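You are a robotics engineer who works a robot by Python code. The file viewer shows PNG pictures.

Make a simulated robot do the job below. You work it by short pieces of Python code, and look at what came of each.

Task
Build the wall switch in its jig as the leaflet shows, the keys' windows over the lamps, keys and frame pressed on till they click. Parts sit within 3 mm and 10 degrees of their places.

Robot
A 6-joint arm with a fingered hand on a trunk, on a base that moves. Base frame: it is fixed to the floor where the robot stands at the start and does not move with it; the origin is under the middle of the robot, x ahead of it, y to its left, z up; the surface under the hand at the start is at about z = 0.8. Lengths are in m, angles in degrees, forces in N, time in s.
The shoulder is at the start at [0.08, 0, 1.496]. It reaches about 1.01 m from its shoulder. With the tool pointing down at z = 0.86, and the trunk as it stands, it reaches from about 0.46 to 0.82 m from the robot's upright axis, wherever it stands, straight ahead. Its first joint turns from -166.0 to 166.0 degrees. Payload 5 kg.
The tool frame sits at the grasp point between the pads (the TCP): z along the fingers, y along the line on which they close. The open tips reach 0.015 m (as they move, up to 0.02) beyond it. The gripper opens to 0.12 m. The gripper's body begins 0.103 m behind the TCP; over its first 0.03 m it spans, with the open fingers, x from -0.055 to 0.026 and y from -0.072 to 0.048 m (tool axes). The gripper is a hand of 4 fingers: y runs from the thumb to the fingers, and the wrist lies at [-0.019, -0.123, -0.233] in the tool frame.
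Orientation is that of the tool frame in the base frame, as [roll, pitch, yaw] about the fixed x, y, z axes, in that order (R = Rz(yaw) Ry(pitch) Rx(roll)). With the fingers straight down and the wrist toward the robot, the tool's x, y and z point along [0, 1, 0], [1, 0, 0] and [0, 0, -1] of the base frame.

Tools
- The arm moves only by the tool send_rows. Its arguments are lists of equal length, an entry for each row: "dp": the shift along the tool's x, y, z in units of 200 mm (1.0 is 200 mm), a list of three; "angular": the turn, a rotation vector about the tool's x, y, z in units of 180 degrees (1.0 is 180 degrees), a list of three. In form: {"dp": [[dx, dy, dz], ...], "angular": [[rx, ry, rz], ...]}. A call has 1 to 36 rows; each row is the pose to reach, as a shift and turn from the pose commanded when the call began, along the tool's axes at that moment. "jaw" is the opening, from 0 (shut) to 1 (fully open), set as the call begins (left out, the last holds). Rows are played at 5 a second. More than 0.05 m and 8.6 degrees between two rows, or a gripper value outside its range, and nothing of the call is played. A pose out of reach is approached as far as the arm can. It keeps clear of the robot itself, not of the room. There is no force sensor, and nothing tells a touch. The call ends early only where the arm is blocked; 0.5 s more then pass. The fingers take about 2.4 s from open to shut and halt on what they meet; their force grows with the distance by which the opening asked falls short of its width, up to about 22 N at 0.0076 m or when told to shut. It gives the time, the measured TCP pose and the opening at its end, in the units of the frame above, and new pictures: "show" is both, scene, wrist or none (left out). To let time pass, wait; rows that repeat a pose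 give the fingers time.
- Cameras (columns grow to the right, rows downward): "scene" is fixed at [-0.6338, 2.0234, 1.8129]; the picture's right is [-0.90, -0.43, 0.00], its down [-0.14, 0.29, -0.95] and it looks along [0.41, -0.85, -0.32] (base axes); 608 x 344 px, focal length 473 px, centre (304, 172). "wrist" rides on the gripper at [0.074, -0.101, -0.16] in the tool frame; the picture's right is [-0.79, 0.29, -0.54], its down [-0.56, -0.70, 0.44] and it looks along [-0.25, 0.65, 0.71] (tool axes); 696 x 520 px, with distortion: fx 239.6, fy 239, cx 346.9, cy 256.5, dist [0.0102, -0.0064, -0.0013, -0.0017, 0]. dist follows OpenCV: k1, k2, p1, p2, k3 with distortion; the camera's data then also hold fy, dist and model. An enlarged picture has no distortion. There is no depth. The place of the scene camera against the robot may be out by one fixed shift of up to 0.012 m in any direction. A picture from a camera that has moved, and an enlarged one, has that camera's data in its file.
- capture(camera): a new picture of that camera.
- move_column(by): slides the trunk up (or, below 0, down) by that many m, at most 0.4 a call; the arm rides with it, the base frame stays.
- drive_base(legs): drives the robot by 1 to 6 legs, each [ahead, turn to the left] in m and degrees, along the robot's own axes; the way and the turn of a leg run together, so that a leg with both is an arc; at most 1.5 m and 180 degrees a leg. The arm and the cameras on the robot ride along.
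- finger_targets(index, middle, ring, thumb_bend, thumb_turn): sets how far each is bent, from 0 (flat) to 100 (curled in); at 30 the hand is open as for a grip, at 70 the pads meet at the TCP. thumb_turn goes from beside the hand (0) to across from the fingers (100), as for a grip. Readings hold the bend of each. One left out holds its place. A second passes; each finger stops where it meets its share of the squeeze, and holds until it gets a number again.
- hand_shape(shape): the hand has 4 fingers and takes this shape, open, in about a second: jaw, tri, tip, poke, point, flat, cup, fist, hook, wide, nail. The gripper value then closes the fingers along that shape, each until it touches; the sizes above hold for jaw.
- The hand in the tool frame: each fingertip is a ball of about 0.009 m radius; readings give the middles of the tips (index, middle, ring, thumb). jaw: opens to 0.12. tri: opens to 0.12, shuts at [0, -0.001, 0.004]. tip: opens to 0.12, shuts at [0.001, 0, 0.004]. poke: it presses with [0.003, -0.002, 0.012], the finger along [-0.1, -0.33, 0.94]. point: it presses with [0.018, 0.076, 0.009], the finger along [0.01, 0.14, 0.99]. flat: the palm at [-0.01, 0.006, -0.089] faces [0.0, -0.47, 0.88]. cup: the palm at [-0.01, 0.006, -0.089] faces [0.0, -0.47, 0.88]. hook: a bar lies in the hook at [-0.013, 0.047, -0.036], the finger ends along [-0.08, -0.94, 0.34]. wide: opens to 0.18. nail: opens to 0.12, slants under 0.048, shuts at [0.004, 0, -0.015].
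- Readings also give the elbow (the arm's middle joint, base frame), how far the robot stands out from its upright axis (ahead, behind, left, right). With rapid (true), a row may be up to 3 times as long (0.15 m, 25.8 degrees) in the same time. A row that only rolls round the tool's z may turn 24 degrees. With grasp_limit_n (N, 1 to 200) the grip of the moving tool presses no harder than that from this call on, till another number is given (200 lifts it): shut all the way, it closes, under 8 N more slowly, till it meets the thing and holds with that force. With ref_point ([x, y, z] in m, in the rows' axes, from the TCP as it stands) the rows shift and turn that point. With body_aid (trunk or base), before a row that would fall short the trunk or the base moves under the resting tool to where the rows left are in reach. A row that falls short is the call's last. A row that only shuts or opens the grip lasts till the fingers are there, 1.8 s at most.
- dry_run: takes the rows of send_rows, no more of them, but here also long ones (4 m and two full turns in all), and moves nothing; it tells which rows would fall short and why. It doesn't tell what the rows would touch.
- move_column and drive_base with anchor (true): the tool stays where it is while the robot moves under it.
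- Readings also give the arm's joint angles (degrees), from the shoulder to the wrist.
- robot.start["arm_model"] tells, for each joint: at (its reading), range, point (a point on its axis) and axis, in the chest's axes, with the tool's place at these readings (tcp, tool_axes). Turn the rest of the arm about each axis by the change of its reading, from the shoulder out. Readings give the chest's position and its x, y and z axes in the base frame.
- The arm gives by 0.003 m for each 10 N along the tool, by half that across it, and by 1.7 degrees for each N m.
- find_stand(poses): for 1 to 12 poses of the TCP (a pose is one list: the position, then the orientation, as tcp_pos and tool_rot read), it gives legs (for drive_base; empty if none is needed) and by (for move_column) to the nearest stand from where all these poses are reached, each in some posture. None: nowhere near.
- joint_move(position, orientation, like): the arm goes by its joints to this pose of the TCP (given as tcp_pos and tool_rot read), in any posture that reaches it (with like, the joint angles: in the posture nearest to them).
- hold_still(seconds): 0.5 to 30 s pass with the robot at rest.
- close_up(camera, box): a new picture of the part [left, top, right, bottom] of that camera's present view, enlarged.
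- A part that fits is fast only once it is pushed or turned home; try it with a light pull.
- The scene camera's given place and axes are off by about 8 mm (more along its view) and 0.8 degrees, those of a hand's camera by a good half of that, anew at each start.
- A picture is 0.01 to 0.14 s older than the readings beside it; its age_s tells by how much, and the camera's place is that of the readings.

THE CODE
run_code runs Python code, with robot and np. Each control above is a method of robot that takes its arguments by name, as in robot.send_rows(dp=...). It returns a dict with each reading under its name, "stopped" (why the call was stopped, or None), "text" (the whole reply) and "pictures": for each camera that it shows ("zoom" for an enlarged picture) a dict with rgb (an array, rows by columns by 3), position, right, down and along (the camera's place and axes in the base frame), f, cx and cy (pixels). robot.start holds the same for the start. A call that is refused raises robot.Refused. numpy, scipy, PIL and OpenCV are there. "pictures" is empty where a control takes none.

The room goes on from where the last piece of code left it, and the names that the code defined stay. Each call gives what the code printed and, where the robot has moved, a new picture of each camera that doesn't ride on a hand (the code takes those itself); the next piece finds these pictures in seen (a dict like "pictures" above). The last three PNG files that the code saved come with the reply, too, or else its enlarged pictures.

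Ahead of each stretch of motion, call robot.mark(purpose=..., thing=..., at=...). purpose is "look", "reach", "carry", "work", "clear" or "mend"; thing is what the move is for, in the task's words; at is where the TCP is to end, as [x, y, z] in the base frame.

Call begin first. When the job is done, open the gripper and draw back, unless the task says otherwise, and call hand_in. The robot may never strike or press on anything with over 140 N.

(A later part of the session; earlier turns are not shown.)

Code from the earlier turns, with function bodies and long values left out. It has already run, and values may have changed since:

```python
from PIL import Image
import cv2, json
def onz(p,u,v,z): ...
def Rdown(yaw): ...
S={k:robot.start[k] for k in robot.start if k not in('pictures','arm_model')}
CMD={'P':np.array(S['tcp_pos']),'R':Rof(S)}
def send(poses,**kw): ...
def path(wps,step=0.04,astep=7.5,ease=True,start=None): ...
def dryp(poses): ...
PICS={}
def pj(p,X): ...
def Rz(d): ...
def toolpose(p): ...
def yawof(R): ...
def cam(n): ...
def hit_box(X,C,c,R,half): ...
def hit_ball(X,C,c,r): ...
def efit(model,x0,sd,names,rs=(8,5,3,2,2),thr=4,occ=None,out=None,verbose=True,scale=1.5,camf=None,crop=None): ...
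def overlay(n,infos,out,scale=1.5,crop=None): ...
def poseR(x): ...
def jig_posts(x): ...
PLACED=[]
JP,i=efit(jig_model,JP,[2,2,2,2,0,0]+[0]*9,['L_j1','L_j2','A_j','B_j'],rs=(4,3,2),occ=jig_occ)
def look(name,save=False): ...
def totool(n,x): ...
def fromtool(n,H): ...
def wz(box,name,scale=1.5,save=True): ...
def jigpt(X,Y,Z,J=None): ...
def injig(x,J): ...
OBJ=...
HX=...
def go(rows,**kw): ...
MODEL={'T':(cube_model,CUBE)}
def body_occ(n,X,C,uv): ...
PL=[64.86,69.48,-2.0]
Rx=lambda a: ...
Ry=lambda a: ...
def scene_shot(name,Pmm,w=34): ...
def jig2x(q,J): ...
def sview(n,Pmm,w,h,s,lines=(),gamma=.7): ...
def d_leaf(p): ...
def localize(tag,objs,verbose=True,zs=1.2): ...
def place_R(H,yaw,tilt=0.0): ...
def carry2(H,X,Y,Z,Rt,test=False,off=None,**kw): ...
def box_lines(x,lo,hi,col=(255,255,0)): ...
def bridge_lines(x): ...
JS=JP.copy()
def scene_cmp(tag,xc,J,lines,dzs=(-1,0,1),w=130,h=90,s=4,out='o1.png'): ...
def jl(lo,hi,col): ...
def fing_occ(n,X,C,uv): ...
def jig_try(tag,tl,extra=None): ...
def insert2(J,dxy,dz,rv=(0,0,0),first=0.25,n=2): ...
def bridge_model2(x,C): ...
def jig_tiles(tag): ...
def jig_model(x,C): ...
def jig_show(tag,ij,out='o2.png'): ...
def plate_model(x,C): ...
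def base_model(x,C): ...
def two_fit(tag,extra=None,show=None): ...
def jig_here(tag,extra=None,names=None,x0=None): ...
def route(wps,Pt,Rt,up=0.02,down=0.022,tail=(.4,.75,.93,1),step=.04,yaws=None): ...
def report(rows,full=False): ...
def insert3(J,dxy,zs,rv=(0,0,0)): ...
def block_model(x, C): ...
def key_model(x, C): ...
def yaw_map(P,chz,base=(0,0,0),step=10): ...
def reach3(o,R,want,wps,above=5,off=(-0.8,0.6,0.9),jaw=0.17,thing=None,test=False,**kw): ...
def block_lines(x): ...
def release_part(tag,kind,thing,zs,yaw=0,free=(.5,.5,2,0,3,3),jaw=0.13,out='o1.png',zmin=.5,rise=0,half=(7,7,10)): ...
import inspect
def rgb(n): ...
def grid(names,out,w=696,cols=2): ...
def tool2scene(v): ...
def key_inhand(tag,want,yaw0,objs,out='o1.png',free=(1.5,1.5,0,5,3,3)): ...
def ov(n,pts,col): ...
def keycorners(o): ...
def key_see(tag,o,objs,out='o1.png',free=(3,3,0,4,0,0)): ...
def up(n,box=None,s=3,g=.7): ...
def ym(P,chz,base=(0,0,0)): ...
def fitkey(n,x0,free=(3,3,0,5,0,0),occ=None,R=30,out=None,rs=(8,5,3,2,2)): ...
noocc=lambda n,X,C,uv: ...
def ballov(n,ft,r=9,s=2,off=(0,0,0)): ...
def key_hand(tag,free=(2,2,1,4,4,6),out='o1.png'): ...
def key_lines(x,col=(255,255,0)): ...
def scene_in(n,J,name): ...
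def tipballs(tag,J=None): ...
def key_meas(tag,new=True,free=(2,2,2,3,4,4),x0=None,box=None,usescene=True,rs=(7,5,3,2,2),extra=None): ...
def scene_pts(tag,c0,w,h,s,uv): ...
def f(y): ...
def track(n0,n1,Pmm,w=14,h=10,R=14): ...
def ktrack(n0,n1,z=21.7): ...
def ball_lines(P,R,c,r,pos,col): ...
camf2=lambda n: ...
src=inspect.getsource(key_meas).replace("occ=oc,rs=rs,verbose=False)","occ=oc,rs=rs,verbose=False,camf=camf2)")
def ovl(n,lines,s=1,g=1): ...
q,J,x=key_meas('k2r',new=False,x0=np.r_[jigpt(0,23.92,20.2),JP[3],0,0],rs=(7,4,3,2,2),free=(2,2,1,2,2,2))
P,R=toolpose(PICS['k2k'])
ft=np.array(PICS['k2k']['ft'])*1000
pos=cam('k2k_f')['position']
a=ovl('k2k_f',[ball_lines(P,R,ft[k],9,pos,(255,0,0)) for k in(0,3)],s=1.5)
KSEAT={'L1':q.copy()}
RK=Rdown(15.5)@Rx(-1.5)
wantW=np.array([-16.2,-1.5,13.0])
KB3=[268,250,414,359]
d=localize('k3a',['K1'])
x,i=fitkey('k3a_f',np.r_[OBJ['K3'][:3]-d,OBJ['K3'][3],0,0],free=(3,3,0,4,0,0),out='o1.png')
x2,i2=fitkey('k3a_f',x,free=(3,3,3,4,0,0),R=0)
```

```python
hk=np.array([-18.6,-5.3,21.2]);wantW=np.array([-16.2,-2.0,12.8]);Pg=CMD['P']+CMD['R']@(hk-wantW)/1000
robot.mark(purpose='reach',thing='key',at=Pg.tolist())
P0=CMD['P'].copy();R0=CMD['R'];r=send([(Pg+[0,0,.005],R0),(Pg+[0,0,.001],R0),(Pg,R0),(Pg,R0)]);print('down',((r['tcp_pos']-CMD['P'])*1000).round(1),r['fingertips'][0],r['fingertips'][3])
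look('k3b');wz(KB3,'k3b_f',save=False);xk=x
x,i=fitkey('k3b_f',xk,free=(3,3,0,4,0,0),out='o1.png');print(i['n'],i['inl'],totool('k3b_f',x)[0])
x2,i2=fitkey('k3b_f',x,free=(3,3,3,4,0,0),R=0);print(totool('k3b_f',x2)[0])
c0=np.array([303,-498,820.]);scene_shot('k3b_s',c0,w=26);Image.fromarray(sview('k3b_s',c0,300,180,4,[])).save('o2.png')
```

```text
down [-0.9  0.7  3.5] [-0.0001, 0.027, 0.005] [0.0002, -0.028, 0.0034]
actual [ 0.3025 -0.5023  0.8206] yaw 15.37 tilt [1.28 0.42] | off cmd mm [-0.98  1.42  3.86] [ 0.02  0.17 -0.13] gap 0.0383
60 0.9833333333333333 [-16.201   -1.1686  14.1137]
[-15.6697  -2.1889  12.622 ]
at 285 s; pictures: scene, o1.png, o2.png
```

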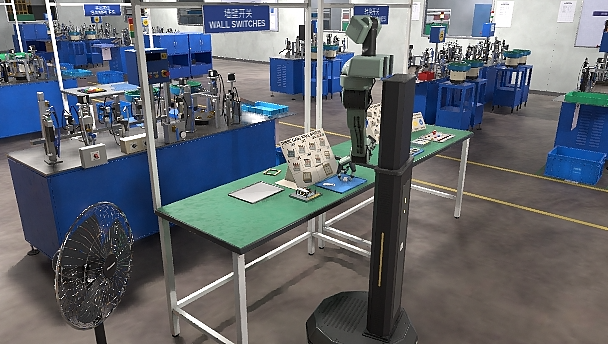

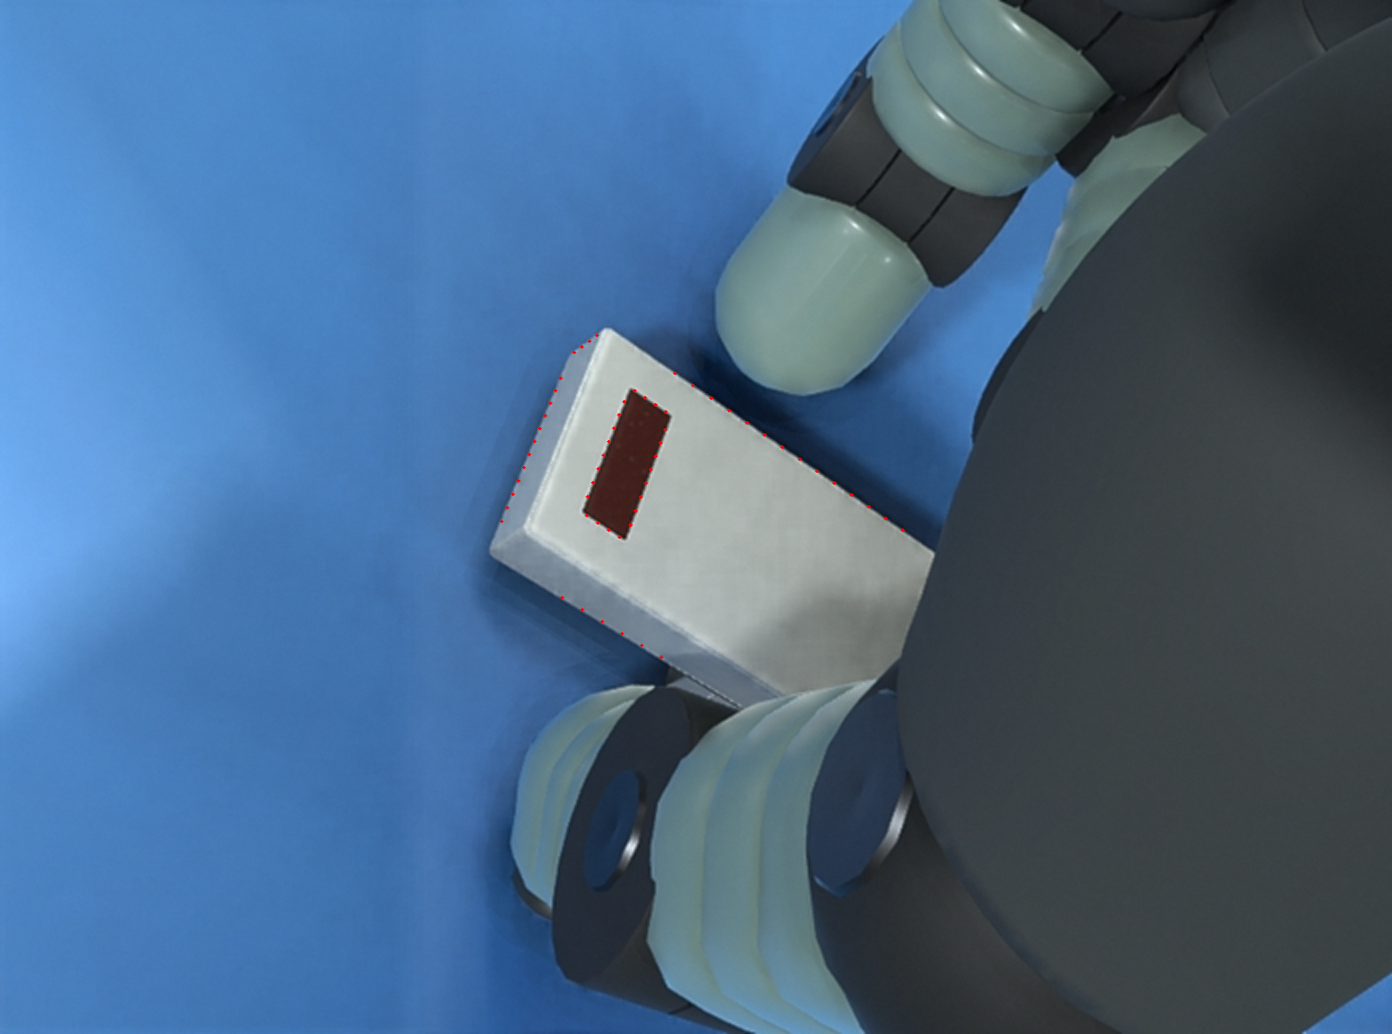

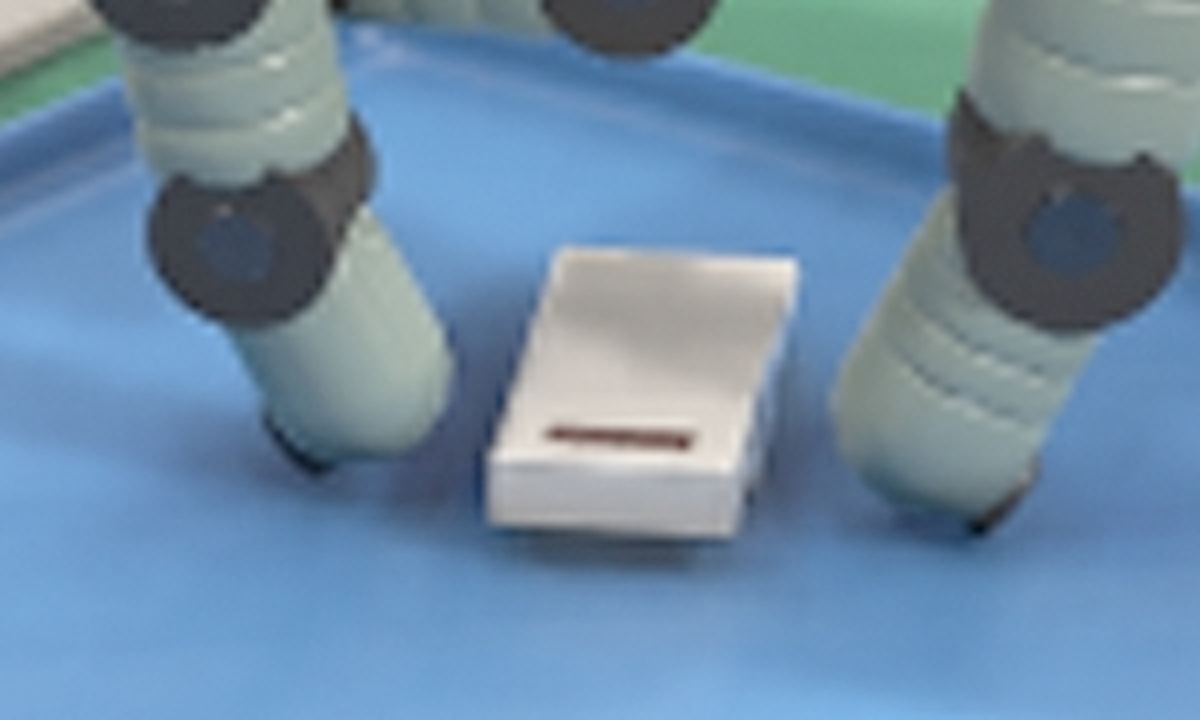

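```python
piv=np.array([0,-.030,.0145]);R1=CMD['R']@Rx(3.2);P1=CMD['P']+CMD['R']@piv-R1@piv+[0,0,.0008]+R1@np.array([0,.0005,0])
r=send([(P1,R1)]*3);print('down',((r['tcp_pos']-CMD['P'])*1000).round(1),r['fingertips'][0],r['fingertips'][3])
r=send([(P1,R1)],jaw=0,grasp_limit_n=6);print('pinched',r['finger_gap'],((r['tcp_pos']-CMD['P'])*1000).round(1),r['fingertips'][0],r['fingertips'][3])
look('k3c');wz(KB3,'k3c_f',save=False)
x,i=fitkey('k3c_f',x,free=(3,3,0,4,4,3),out='o1.png');H=totool('k3c_f',x);print(i['n'],i['inl'],x[3:6],H[0],S['finger_gap'])
scene_shot('k3c_s',c0,w=26);Image.fromarray(sview('k3c_s',c0,300,180,4,[])).save('o2.png')
```

```text
down [0.2 1.4 4.6] [0.0014, 0.0261, 0.0043] [-0.0002, -0.0282, 0.0039]
pinched 0.0176 [0.7 1.4 4.7] [0.0009, 0.0185, 0.005] [0.0001, -0.0186, 0.0034]
actual [ 0.304  -0.5017  0.8208] yaw 15.42 tilt [-1.62 -0.68] | off cmd mm [-0.7   1.7   4.89] [-0.23 -0.02 -0.07] gap 0.0176
55 0.9636363636363636 [105.8647  -1.5129   0.9797] [-15.8101  -1.5985  14.4103] 0.0176
at 287 s; pictures: scene, o1.png, o2.png
```

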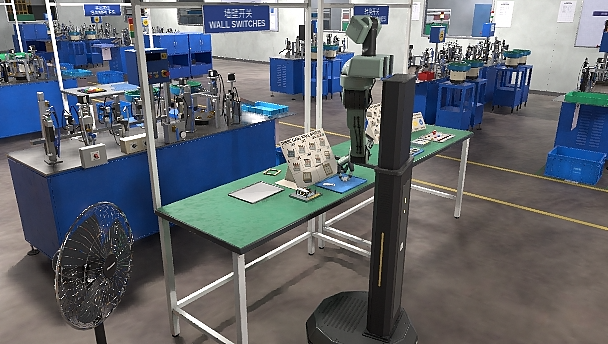

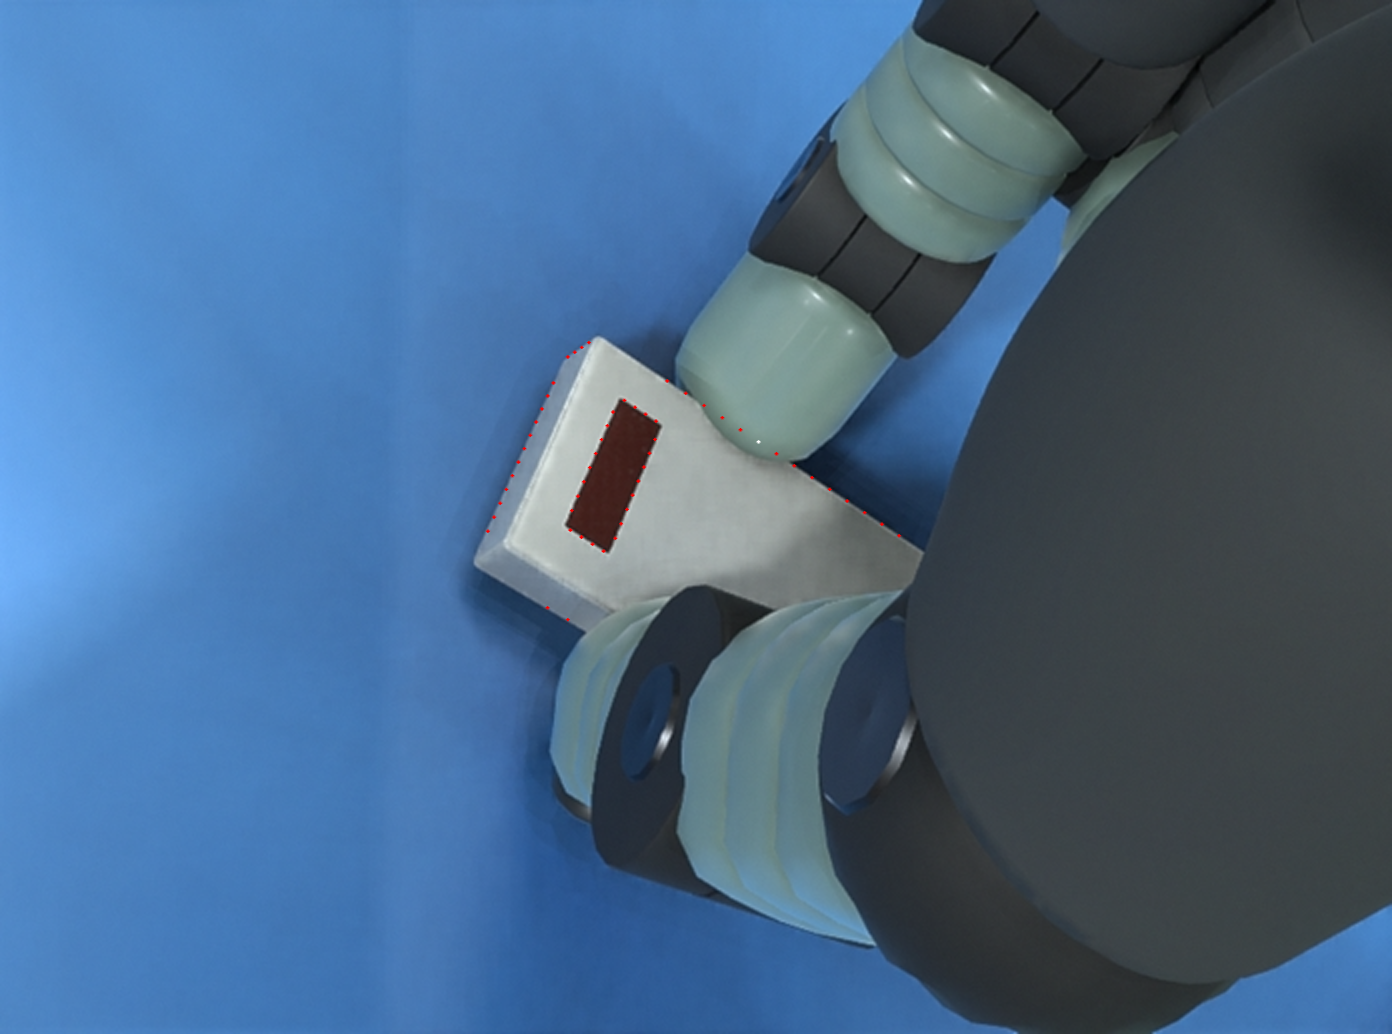

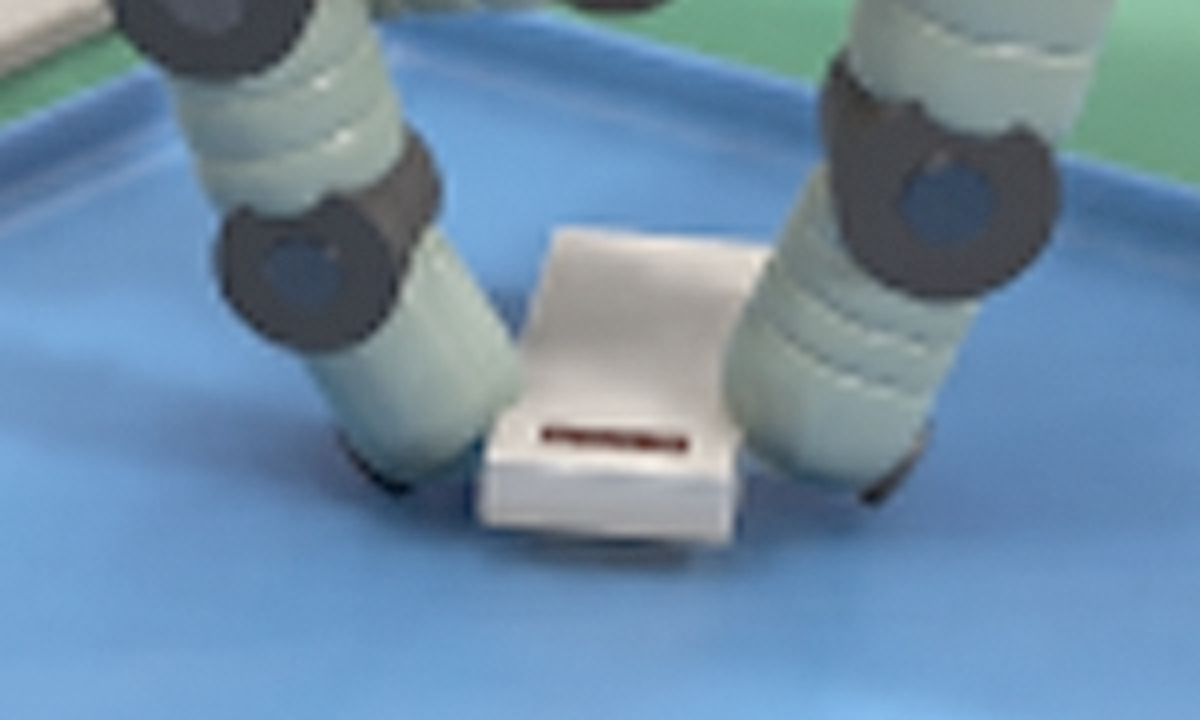

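```python
TGT=np.array([0,-23.92]);robot.mark(purpose='carry',thing='key',at=(jigpt(16,-23.92,40)/1000).tolist())
P0=CMD['P'].copy();R0=CMD['R'].copy();r=send([(P0+[0,0,z],R0) for z in(.004,.010,.018)])
look('k3d');wz(KB3,'k3d_f',save=False)
x,i=fitkey('k3d_f',fromtool('k3d_f',H),free=(2,2,1.5,4,6,6),out='o1.png',R=15);h=totool('k3d_f',x);print(i['n'],i['inl'],x[3:6],h[0],S['finger_gap'],S['fingertips'][0],S['fingertips'][3])
scene_shot('k3d_s',c0+[0,0,10],w=26);Image.fromarray(sview('k3d_s',c0+[0,0,10],300,180,4,[])).save('o2.png')
```

```text
actual [ 0.3037 -0.5005  0.8349] yaw 15.39 tilt [-1.68 -0.7 ] | off cmd mm [-1.    2.88  0.98] [-0.25  0.04 -0.1 ] gap 0.0171
54 0.9629629629629629 [105.502   -2.166   -0.5109] [-15.1717  -2.1393  14.0423] 0.0171 [0.0009, 0.0185, 0.005] [0.0001, -0.0186, 0.0034]
at 288 s; pictures: scene, o1.png, o2.png
```

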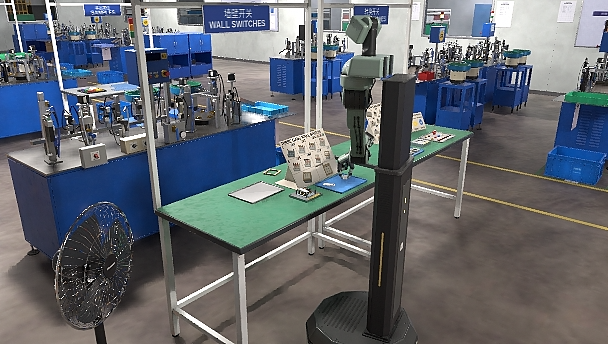

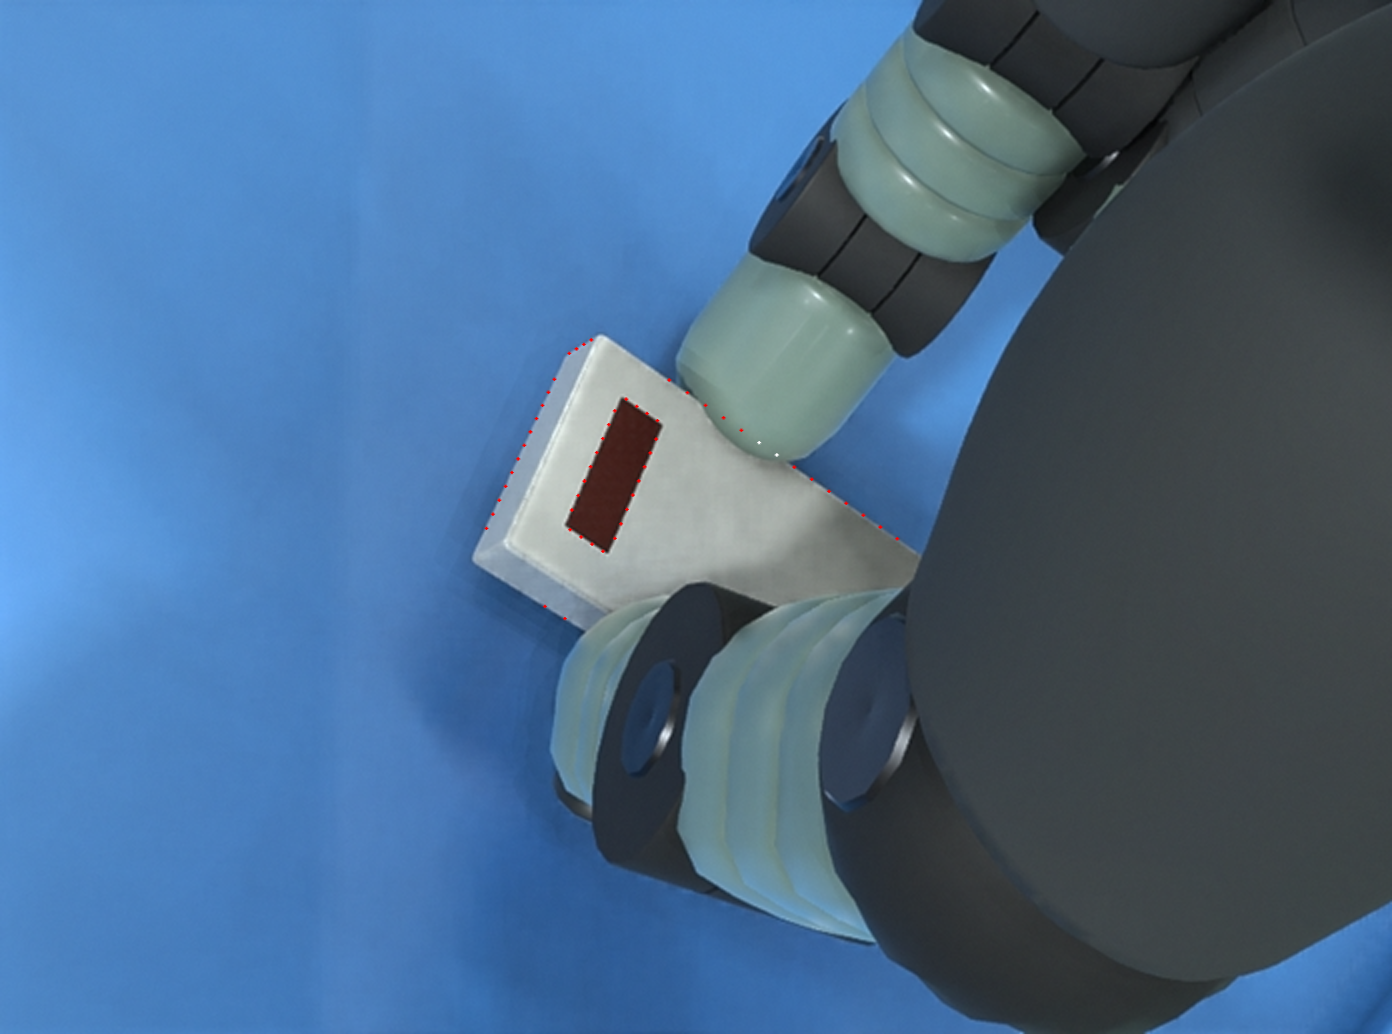

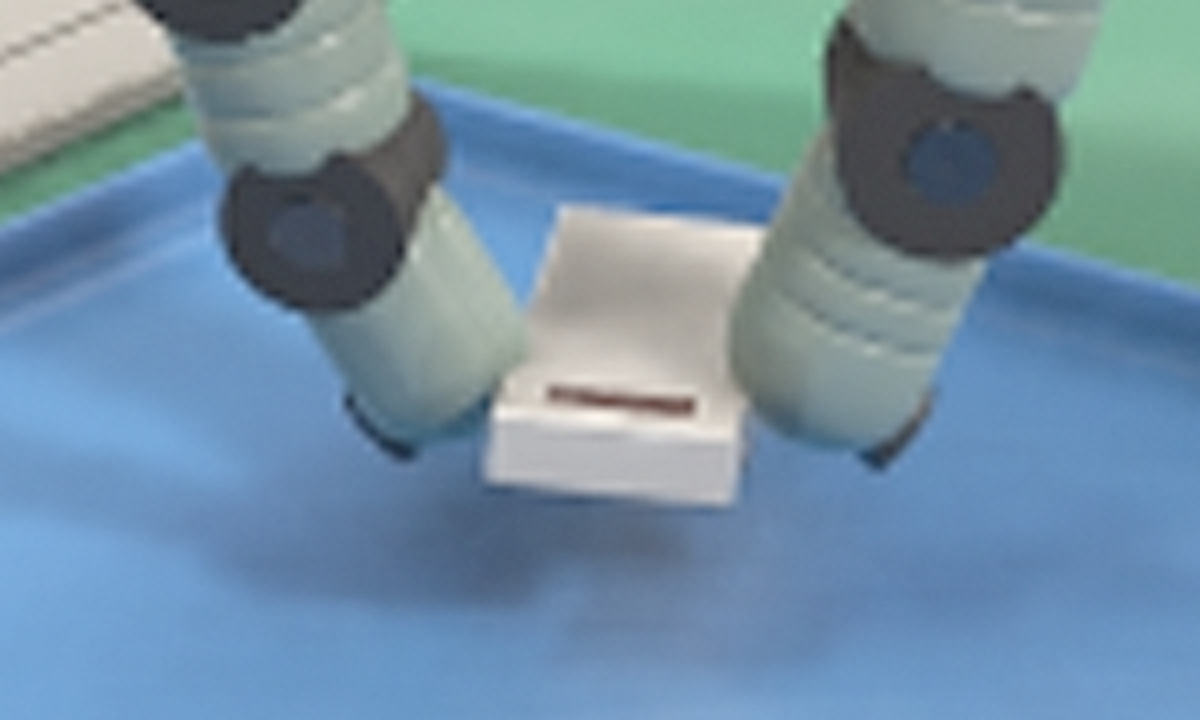

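```python
H=h;print(H)
Rt=Rz(JP[3]+.3)@H[1].T;Pt=(jigpt(*TGT,28.0)-Rt@H[0]-np.array([-2.2,0.4,1.6]))/1000
print(Pt,yawof(Rt),Rt[:,2])
rows=route([(.312,-.47,.85),(.35,-.36,.872)],Pt,Rt,up=0,down=.012,tail=(.45,.8,.95,1,1));o=report(rows,True);print(dryp(rows)[:100])
```

```text
(array([-15.1717,  -2.1393,  14.0423]), array([[ 0.9999, -0.0015, -0.013 ],
       [-0.0024, -0.9976, -0.0692],
       [-0.0129,  0.0692, -0.9975]]))
[ 0.4259 -0.2166  0.8576] -104.4527272304139 [ 0.0047  0.0703 -0.9975]
[[   0.307   -0.493    0.84    11.103   78.      25.      73.      35.     -96.     -84.       0.      83.       4.     999.   ]
 [   0.311   -0.474    0.849    3.107   77.      20.      83.      35.     -94.     -75.       0.      85.       1.     983.   ]
 [   0.316   -0.455    0.855   -4.888   75.      15.      91.      33.     -92.     -65.       0.      86.       1.     970.   ]
 [   0.322   -0.435    0.86   -12.883   73.      11.      98.      30.     -89.     -56.       0.      86.       1.     960.   ]
 [   0.329   -0.415    0.865  -20.879   71.       6.     104.      26.     -87.     -46.       0.      87.       1.     953.   ]
 [   0.336   -0.395    0.869  -28.876   67.       3.     109.      21.     -84.     -36.       0.      87.       1.     948.   ]
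 [   0.344   -0.376    0.871  -36.874   63.      -1.     114.      14.     -82.     -25.       0.      88.       1.     946.   ]
 [   0.352   -0.356    0.872  -44.871   58.      -3.     117.       7.     -80.     -13.       0.      88.       1.     944.   ]
 [   0.36    -0.337    0.872  -52.864   53.      -5.     119.      -0.     -79.       0.       0.      88.       1.     944.   ]
 [   0.369   -0.318    0.872  -60.859   46.      -7.     120.      -8.     -81.      13.       0.      88.       1.     944.   ]
 [   0.378   -0.299    0.872  -68.854   40.      -7.     120.     -16.     -84.      26.       0.      89.       1.     944.   ]
 [   0.388   -0.28     0.872  -76.851   34.      -6.     120.     -22.     -88.      39.       0.      89.       1.     944.   ]
 [   0.399   -0.262    0.871  -84.85    28.      -5.     118.     -28.     -93.      50.       0.      88.       0.     944.   ]
 [   0.409   -0.243    0.871  -92.85    23.      -3.     116.     -32.     -99.      60.       0.      86.       0.     945.   ]
 [   0.421   -0.225    0.87  -100.852   19.      -0.     113.     -34.    -106.      70.       0.      84.       0.     946.   ]
 [   0.426   -0.217    0.87  -104.453   17.       1.     112.     -35.    -108.      75.       0.      83.       0.     947.   ]
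 [   0.426   -0.217    0.864 -104.453   17.       1.     111.     -35.    -107.      75.       0.      80.       0.     946.   ]
 [   0.426   -0.217    0.86  -104.453   17.       1.     111.     -35.    -107.      75.       0.      78.       0.     946.   ]
 [   0.426   -0.217    0.858 -104.453   17.       0.     110.     -35.    -107.      76.       0.      77.       0.     946.   ]
 [   0.426   -0.217    0.858 -104.453   17.       0.     110.     -35.    -107.      76.       0.      77.       0.     946.   ]
 [   0.426   -0.217    0.858 -104.453   17.       0.     110.     -35.    -107.      76.       0.      77.       0.     946.   ]]
rows 21 min leaflet 77.0 max ik err 0.0 q2 min -7.0 q6 min -108.0 low arm 944.0
every row is in reach
fingertips at the last pose, as now bent (base frame): [[0.422, -0.233, 0.852]
at 288 s; pictures: scene
```

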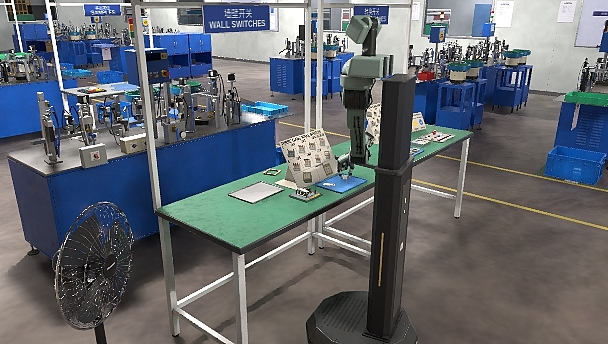

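```python
robot.mark(purpose='carry',thing='key',at=Pt.tolist())
r=go(rows);print(r['stopped'],S['tcp_pos'],S['finger_gap'])
def keyocc(qs):
    def f(n,X,C,uv):
        o=np.zeros(len(X),bool)
        for qq in qs:
            xx=jig2x(qq,JP);R=poseR(xx);o|=hit_box(X,C,xx[:3]+R@[0,0,7.5],R,np.array([34.5,12.2,4.5]))
        return o
    return f
KB4=[270,250,416,359]
q,J,x=key_meas('k3e',box=KB4,free=(2,2,2,3,3,3),extra=keyocc([KSEAT['L1']]))
```

```text
None [0.4264, -0.2152, 0.8591] 0.0
actual [ 0.426  -0.2166  0.8589] yaw -104.41 tilt [0.01 3.75] | off cmd mm [0.09 0.07 1.28] [-0.28  0.25  0.05] gap 0.0
base in plate [ 0.31  0.27 -0.31] 100 0.76
key inl 0.71 n 51, jig inl 0.83 n 226 in hand [-13.66  -1.87  13.47] [ 0.  -5.5] [0.0042, 0.0044, 0.0053] [0.0002, -0.009, 0.0028] 
KEY IN JIG [  2.25 -24.4   28.26   2.37  -1.67   0.86] up(deg) [0.8 1.7] sd [0.17 0.2  0.17 0.45 0.55 0.42] tool seen-cmd [-1.5   0.1   1.33]
at 295 s; pictures: scene, o1.png, o2.png
```

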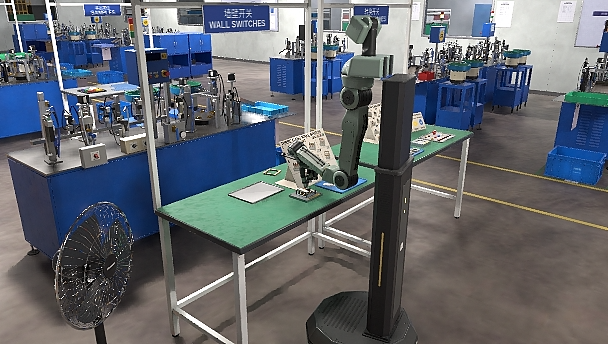

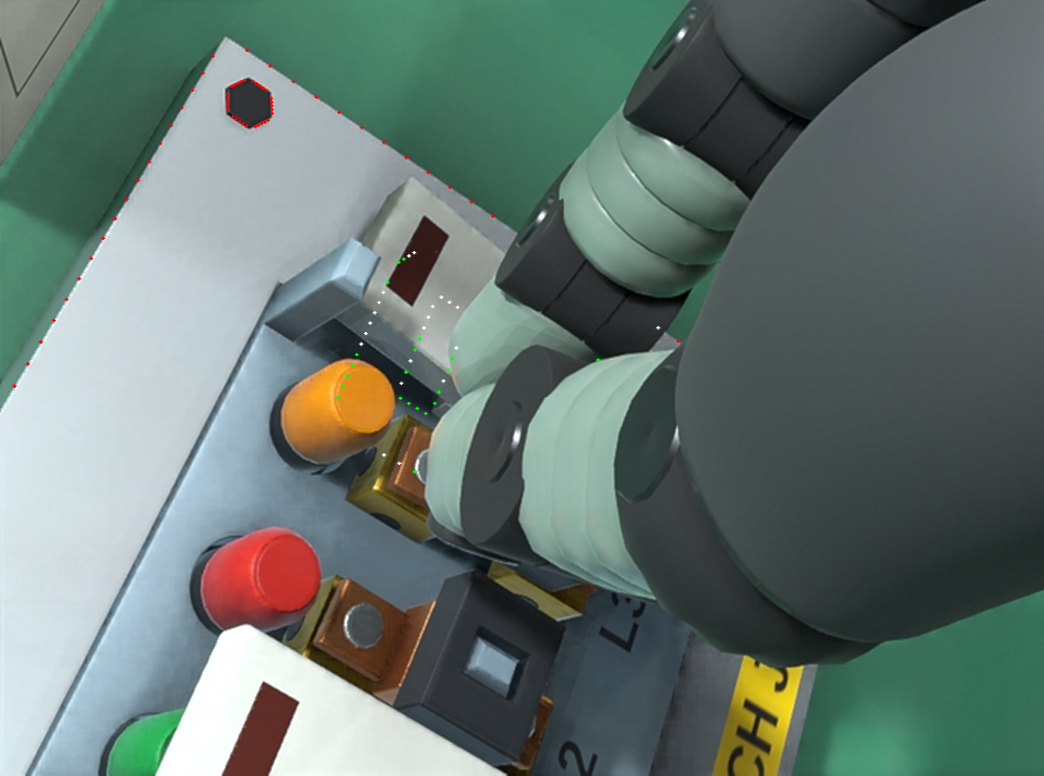

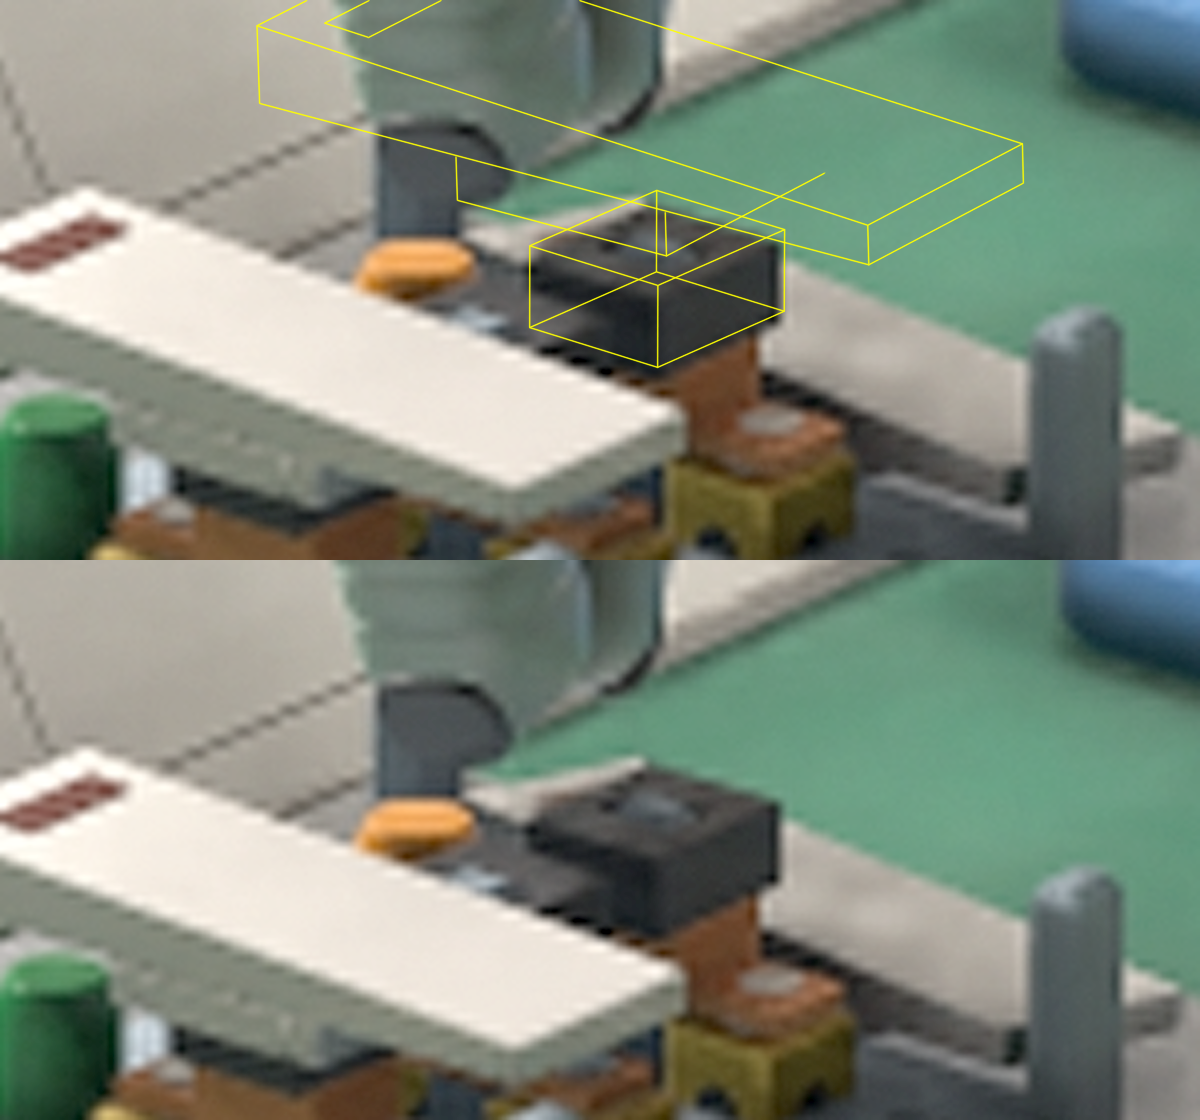

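```python
look('k3f');Image.fromarray(up('k3f',s=1.5,g=1)).save('o3.png');wz([300,255,387,320],'k3f_f',save=False);jig_tiles('k3f');scene_shot('k3f_s',jigpt(0,-30,15),w=36)
J,ij=jig_here('k3f');ns=scene_in('k3f_s',J,'k3f_sw')
Image.fromarray(up('k3f_f',s=1.5,g=.8)).save('o1.png');Image.fromarray(up('k3f_s',s=2)).save('o2.png')
```

```text
actual [ 0.426  -0.2166  0.8589] yaw -104.41 tilt [0.01 3.74] | off cmd mm [0.09 0.06 1.29] [-0.28  0.25  0.05] gap 0.0
base in plate [ 0.11  0.23 -0.34] 105 0.58
at 297 s; pictures: o3.png, o1.png, o2.png
```

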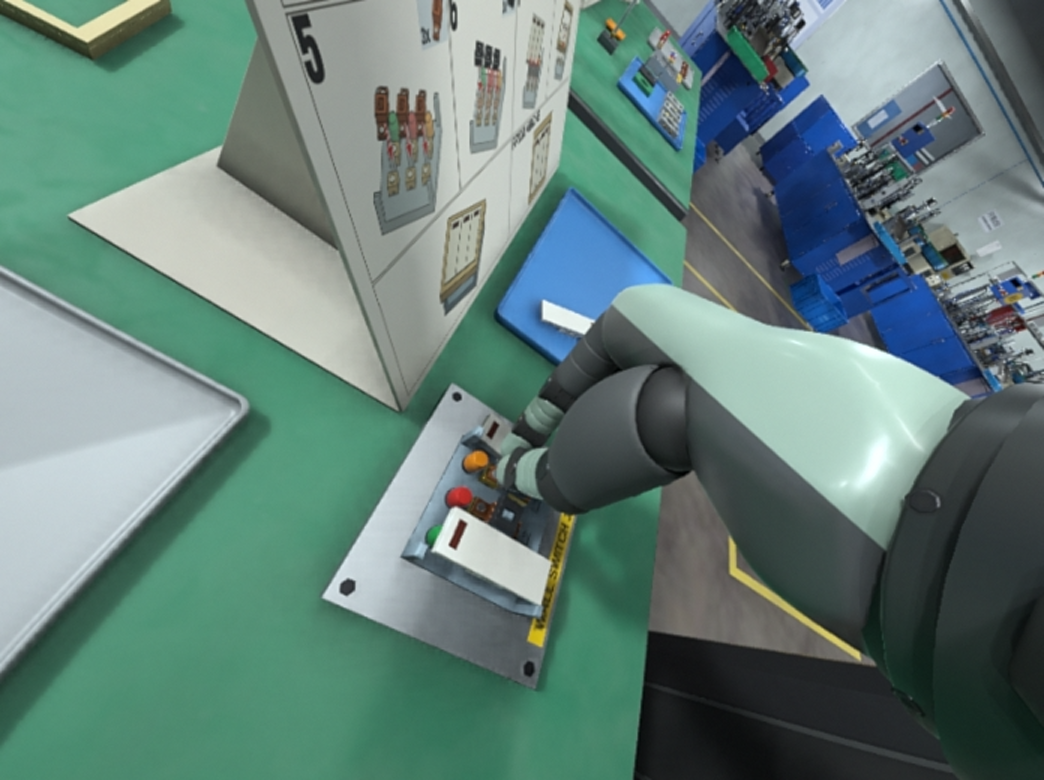

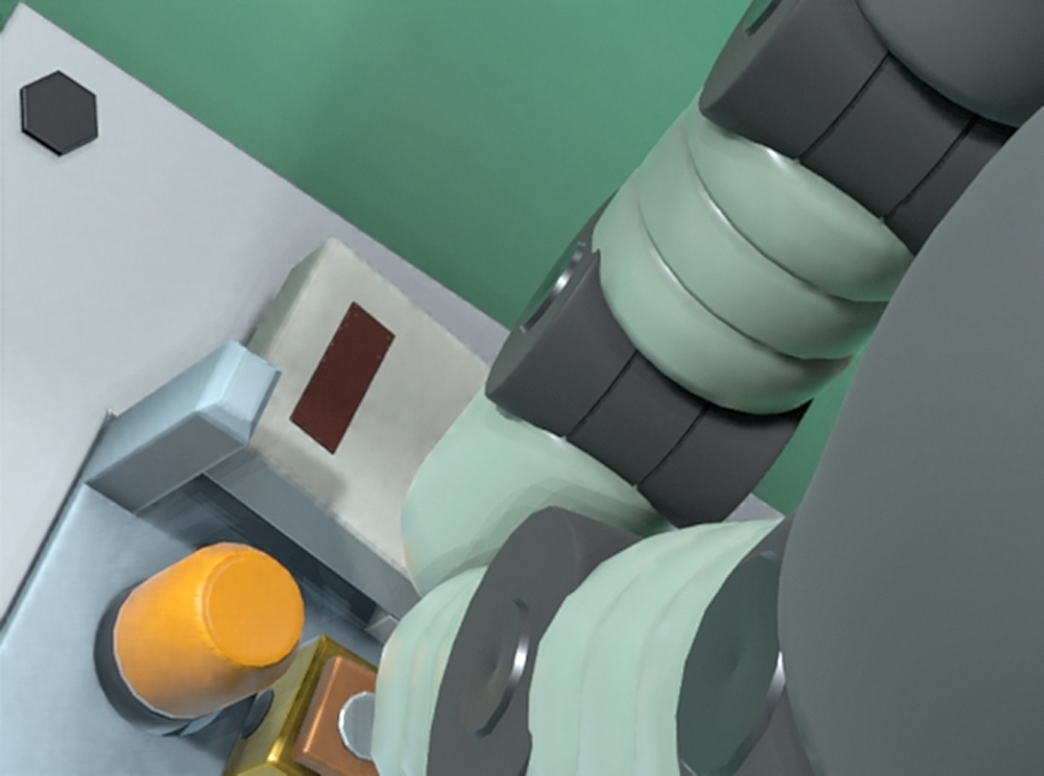

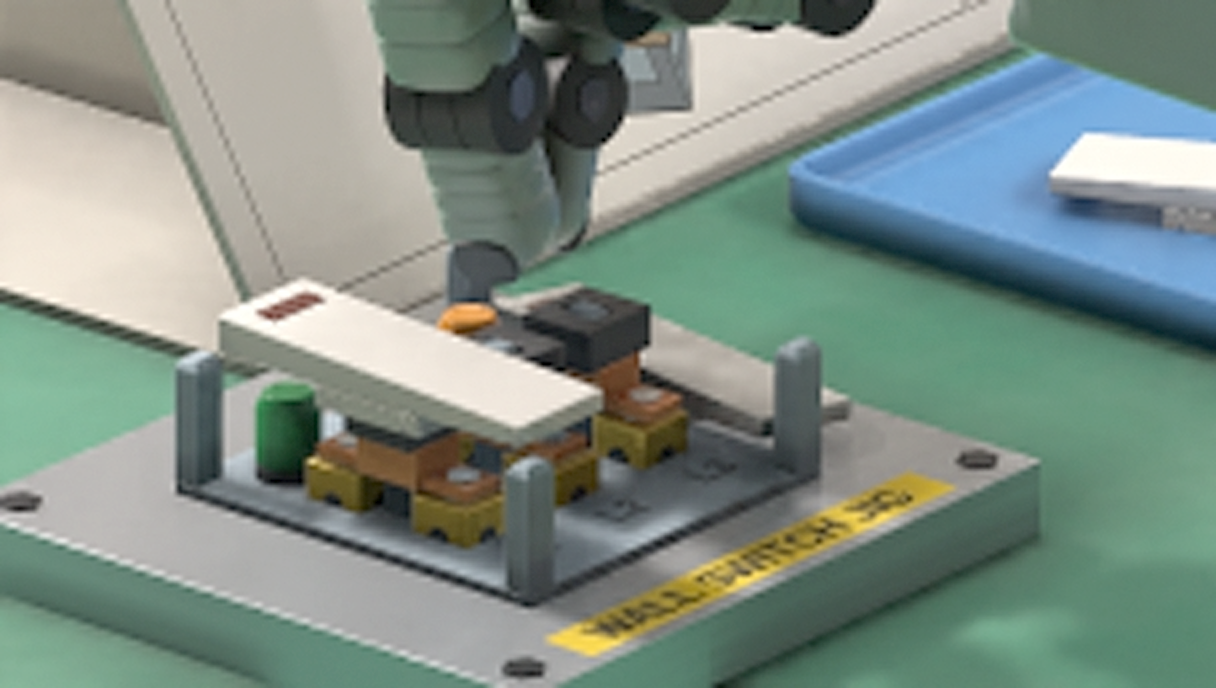

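```python
print(PL,HX)
def stuff_occ(J):
    boxes=[(np.array(lo,float),np.array(hi,float)) for lo,hi in list(jig_posts(J))+PLACED];R=poseR(J)
    def f(n,X,C,uv):
        o=np.zeros(len(X),bool)
        for lo,hi in boxes: o|=hit_box(X,C,R@((lo+hi)/2)+J[:3],R,(hi-lo)/2+.6)
        return o
    return f
print(jig_posts(J))
c=cam('k3f_f');p=onz(c,(343/1.5),(378/1.5),(J[2]+11.1)/1000);wq=(np.array(p).ravel()*1000-J[:3])@poseR(J);print('window',wq)
B=tipballs('k3f');so=stuff_occ(J);ko=keyocc([KSEAT['L1']])
def oc(n,X,C,uv):
    if n!=ns: o=fing_occ(n,X,C,uv)|body_occ(n,X,C,uv)
    else:
        o=np.zeros(len(X),bool)
        for c,r_ in B: o|=hit_ball(X,C,c,r_)
    return o|so(n,X,C,uv)|ko(n,X,C,uv)
model,ex=MODEL['K'];best=[]
for yw in(-6,-3,0,3,6):
    o=wq[:2]-26.83*np.array([np.cos(np.radians(yw)),np.sin(np.radians(yw))])
    x,i=efit(model,np.r_[jigpt(o[0],o[1],0,J),J[3]+yw,0,0,ex],[2,2,1,4,2,2]+[0]*len(ex),['k3f_f',ns],occ=oc,rs=(8,5,3,2,2),verbose=False,camf=camf2);best.append((i['n']*i['inl'],x,i));print(yw,i['n'],round(i['inl'],2),injig(x,J).round(2))
_,x,i=max(best,key=lambda k:k[0]);qf=injig(x,J);overlay('k3f_f',[i],'o1.png')
Image.fromarray(sview('k3f_s',jigpt(0,-45,10,JS),260,140,4,key_lines(jig2x(qf,JS)))).save('o2.png')
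```

```text
[64.86, 69.48, -2.0] [56.7333 61.7641 -1.4049  3.9806 -0.0351]
[([np.float64(-3.457614791305828), np.float64(-26.38836347730713), 0], [np.float64(3.457614791305828), np.float64(-21.44995444416412), np.float64(21.9)]), ([np.float64(-3.457614791305828), np.float64(-2.4692045165715037), 0], [np.float64(3.457614791305828), np.float64(2.4692045165715037), np.float64(21.9)]), ([np.float64(-3.457614791305828), np.float64(21.44995444416412), 0], [np.float64(3.457614791305828), np.float64(26.38836347730713), np.float64(21.9)]), ([np.float64(-39.85), np.float64(-39.85), 0], [np.float64(-34.85), np.float64(-33.25), np.float64(21.2)]), ([np.float64(-39.85), np.float64(33.25), 0], [np.float64(-34.85), np.float64(39.85), np.float64(21.2)]), ([np.float64(34.85), np.float64(-39.85), 0], [np.float64(39.85), np.float64(-33.25), np.float64(21.2)]), ([np.float64(34.85), np.float64(33.25), 0], [np.float64(39.85), np.float64(39.85), np.float64(21.2)])]
window [ 26.8373 -48.238   11.0329]
-6 77 0.84 [ -0.05 -45.33  -0.95  -5.13   6.43   0.32]
-3 77 0.83 [ -0.05 -45.36  -0.97  -5.08   6.42   0.29]
0 50 0.8 [ -0.57 -46.09   0.66  -3.75   5.42   3.16]
3 54 0.78 [ -0.56 -46.08   0.65  -3.74   5.51   3.14]
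6 56 0.7 [ -0.57 -46.62   0.58  -2.54   5.68   3.03]
at 297 s; pictures: o1.png, o2.png
```

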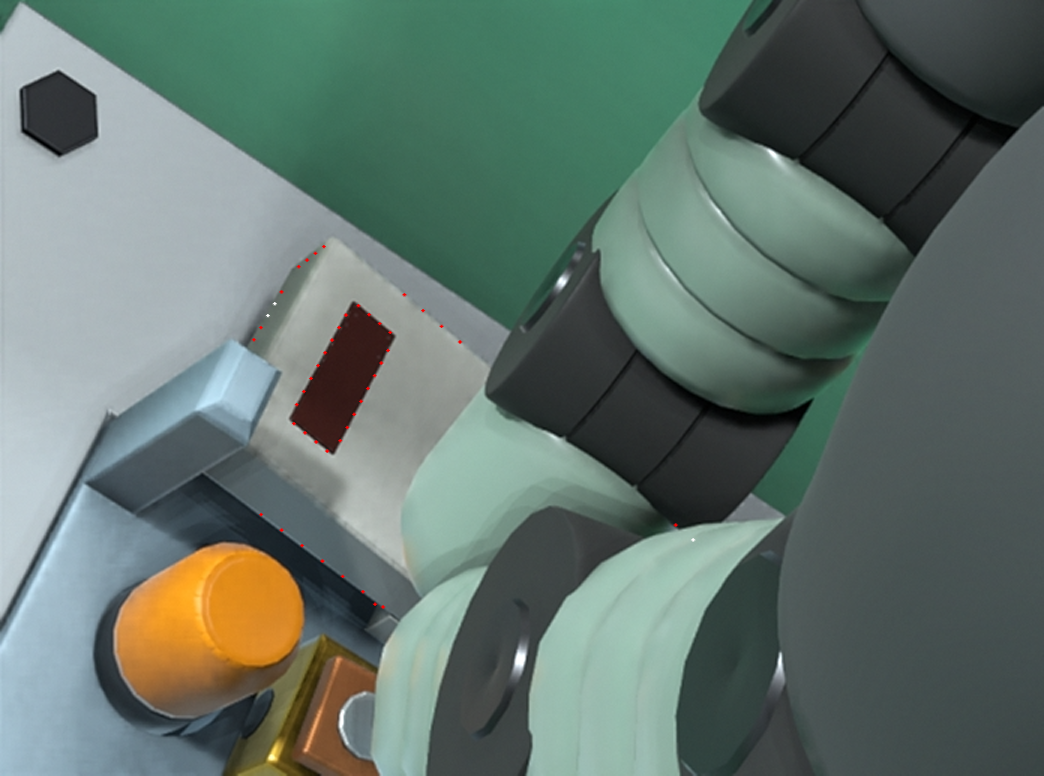

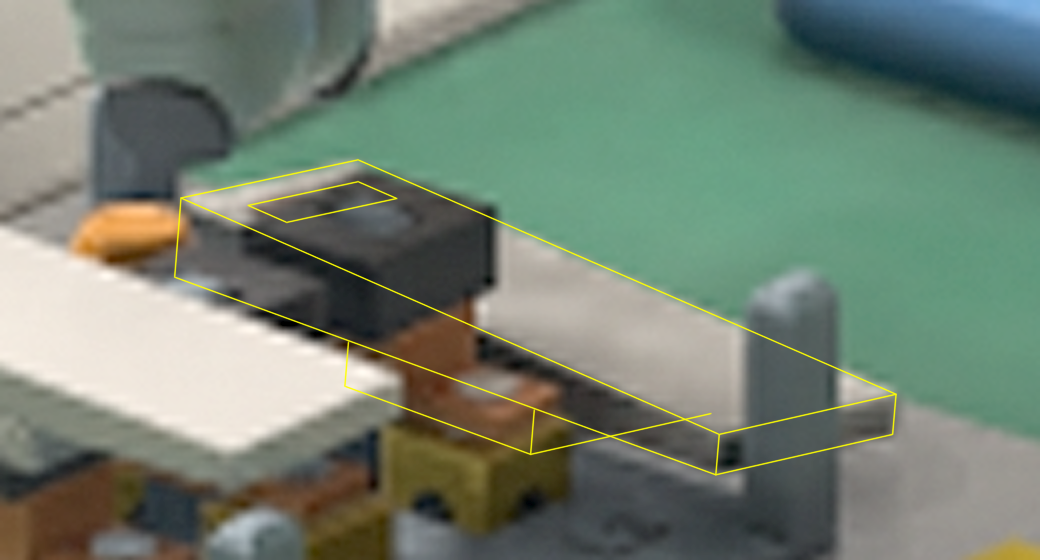

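```python
QF=qf.copy()
def jigR(yaw=0,roll=0,pitch=0): return Rz(JP[3]+yaw)@Rx(roll)@Ry(pitch)@Rdown(0)
R1=jigR(0,8,0);tipm=np.array([-0.3,-3.5,14.0]);OFF_C=np.array([-0.6,1.8,1.3])
Pt=(jigpt(0,-49.3,-2+27)-R1@tipm-OFF_C)/1000;print(Pt,R1[:,2])
P0=CMD['P'].copy();R0=CMD['R'].copy()
rows=[(P0+[0,0,.005],R0)];rows+=path([(P0+[-.002,-.004,.018],Rz(14)@R0),(Pt+[0,0,.02],Rz(-15)@R1),(Pt+[0,0,.006],R1)],start=rows[-1],astep=7.8,ease=False)+[(Pt,R1)]*2
o=report(rows,True);print(dryp(rows)[:60])
```

```text
[ 0.4068 -0.2382  0.8552] [ 0.0351  0.1347 -0.9903]
[[   0.426   -0.217    0.863 -104.453   17.       1.     111.     -35.    -107.      75.       0.      79.       0.     946.   ]
 [   0.425   -0.219    0.872  -96.934   18.      -1.     114.     -34.    -104.      67.       0.      81.       0.     945.   ]
 [   0.424   -0.221    0.876  -89.419   19.      -3.     117.     -32.    -100.      60.       0.      80.       0.     945.   ]
 [   0.422   -0.223    0.876  -81.916   22.      -5.     119.     -28.     -95.      53.       0.      79.       0.     944.   ]
 [   0.419   -0.226    0.876  -74.415   25.      -7.     121.     -24.     -90.      45.       0.      77.       1.     944.   ]
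 [   0.417   -0.229    0.876  -66.92    28.      -9.     123.     -18.     -85.      37.       0.      74.       1.     945.   ]
 [   0.414   -0.232    0.876  -59.436   32.     -10.     124.     -12.     -81.      27.       0.      73.       1.     946.   ]
 [   0.411   -0.234    0.875  -51.966   37.     -11.     124.      -5.     -78.      17.       0.      72.       1.     946.   ]
 [   0.409   -0.236    0.875  -44.512   41.     -12.     124.       3.     -77.       6.       0.      71.       1.     946.   ]
 [   0.407   -0.238    0.875  -37.074   45.     -11.     123.      11.     -77.      -5.       0.      70.       1.     946.   ]
 [   0.407   -0.238    0.875  -29.651   49.     -10.     122.      18.     -78.     -15.       0.      70.       1.     946.   ]
 [   0.407   -0.238    0.87   -22.133   51.      -9.     120.      23.     -81.     -24.       0.      66.       1.     945.   ]
 [   0.407   -0.238    0.861  -14.615   53.      -7.     116.      28.     -83.     -32.       0.      61.       1.     944.   ]
 [   0.407   -0.238    0.855  -14.615   53.      -7.     116.      28.     -82.     -33.       0.      58.       1.     944.   ]
 [   0.407   -0.238    0.855  -14.615   53.      -7.     116.      28.     -82.     -33.       0.      58.       1.     944.   ]]
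rows 15 min leaflet 58.0 max ik err 0.0 q2 min -12.0 q6 min -107.0 low arm 944.0
every row is in reach
fingertips at the last pose, as now be
at 297 s; pictures: scene
```

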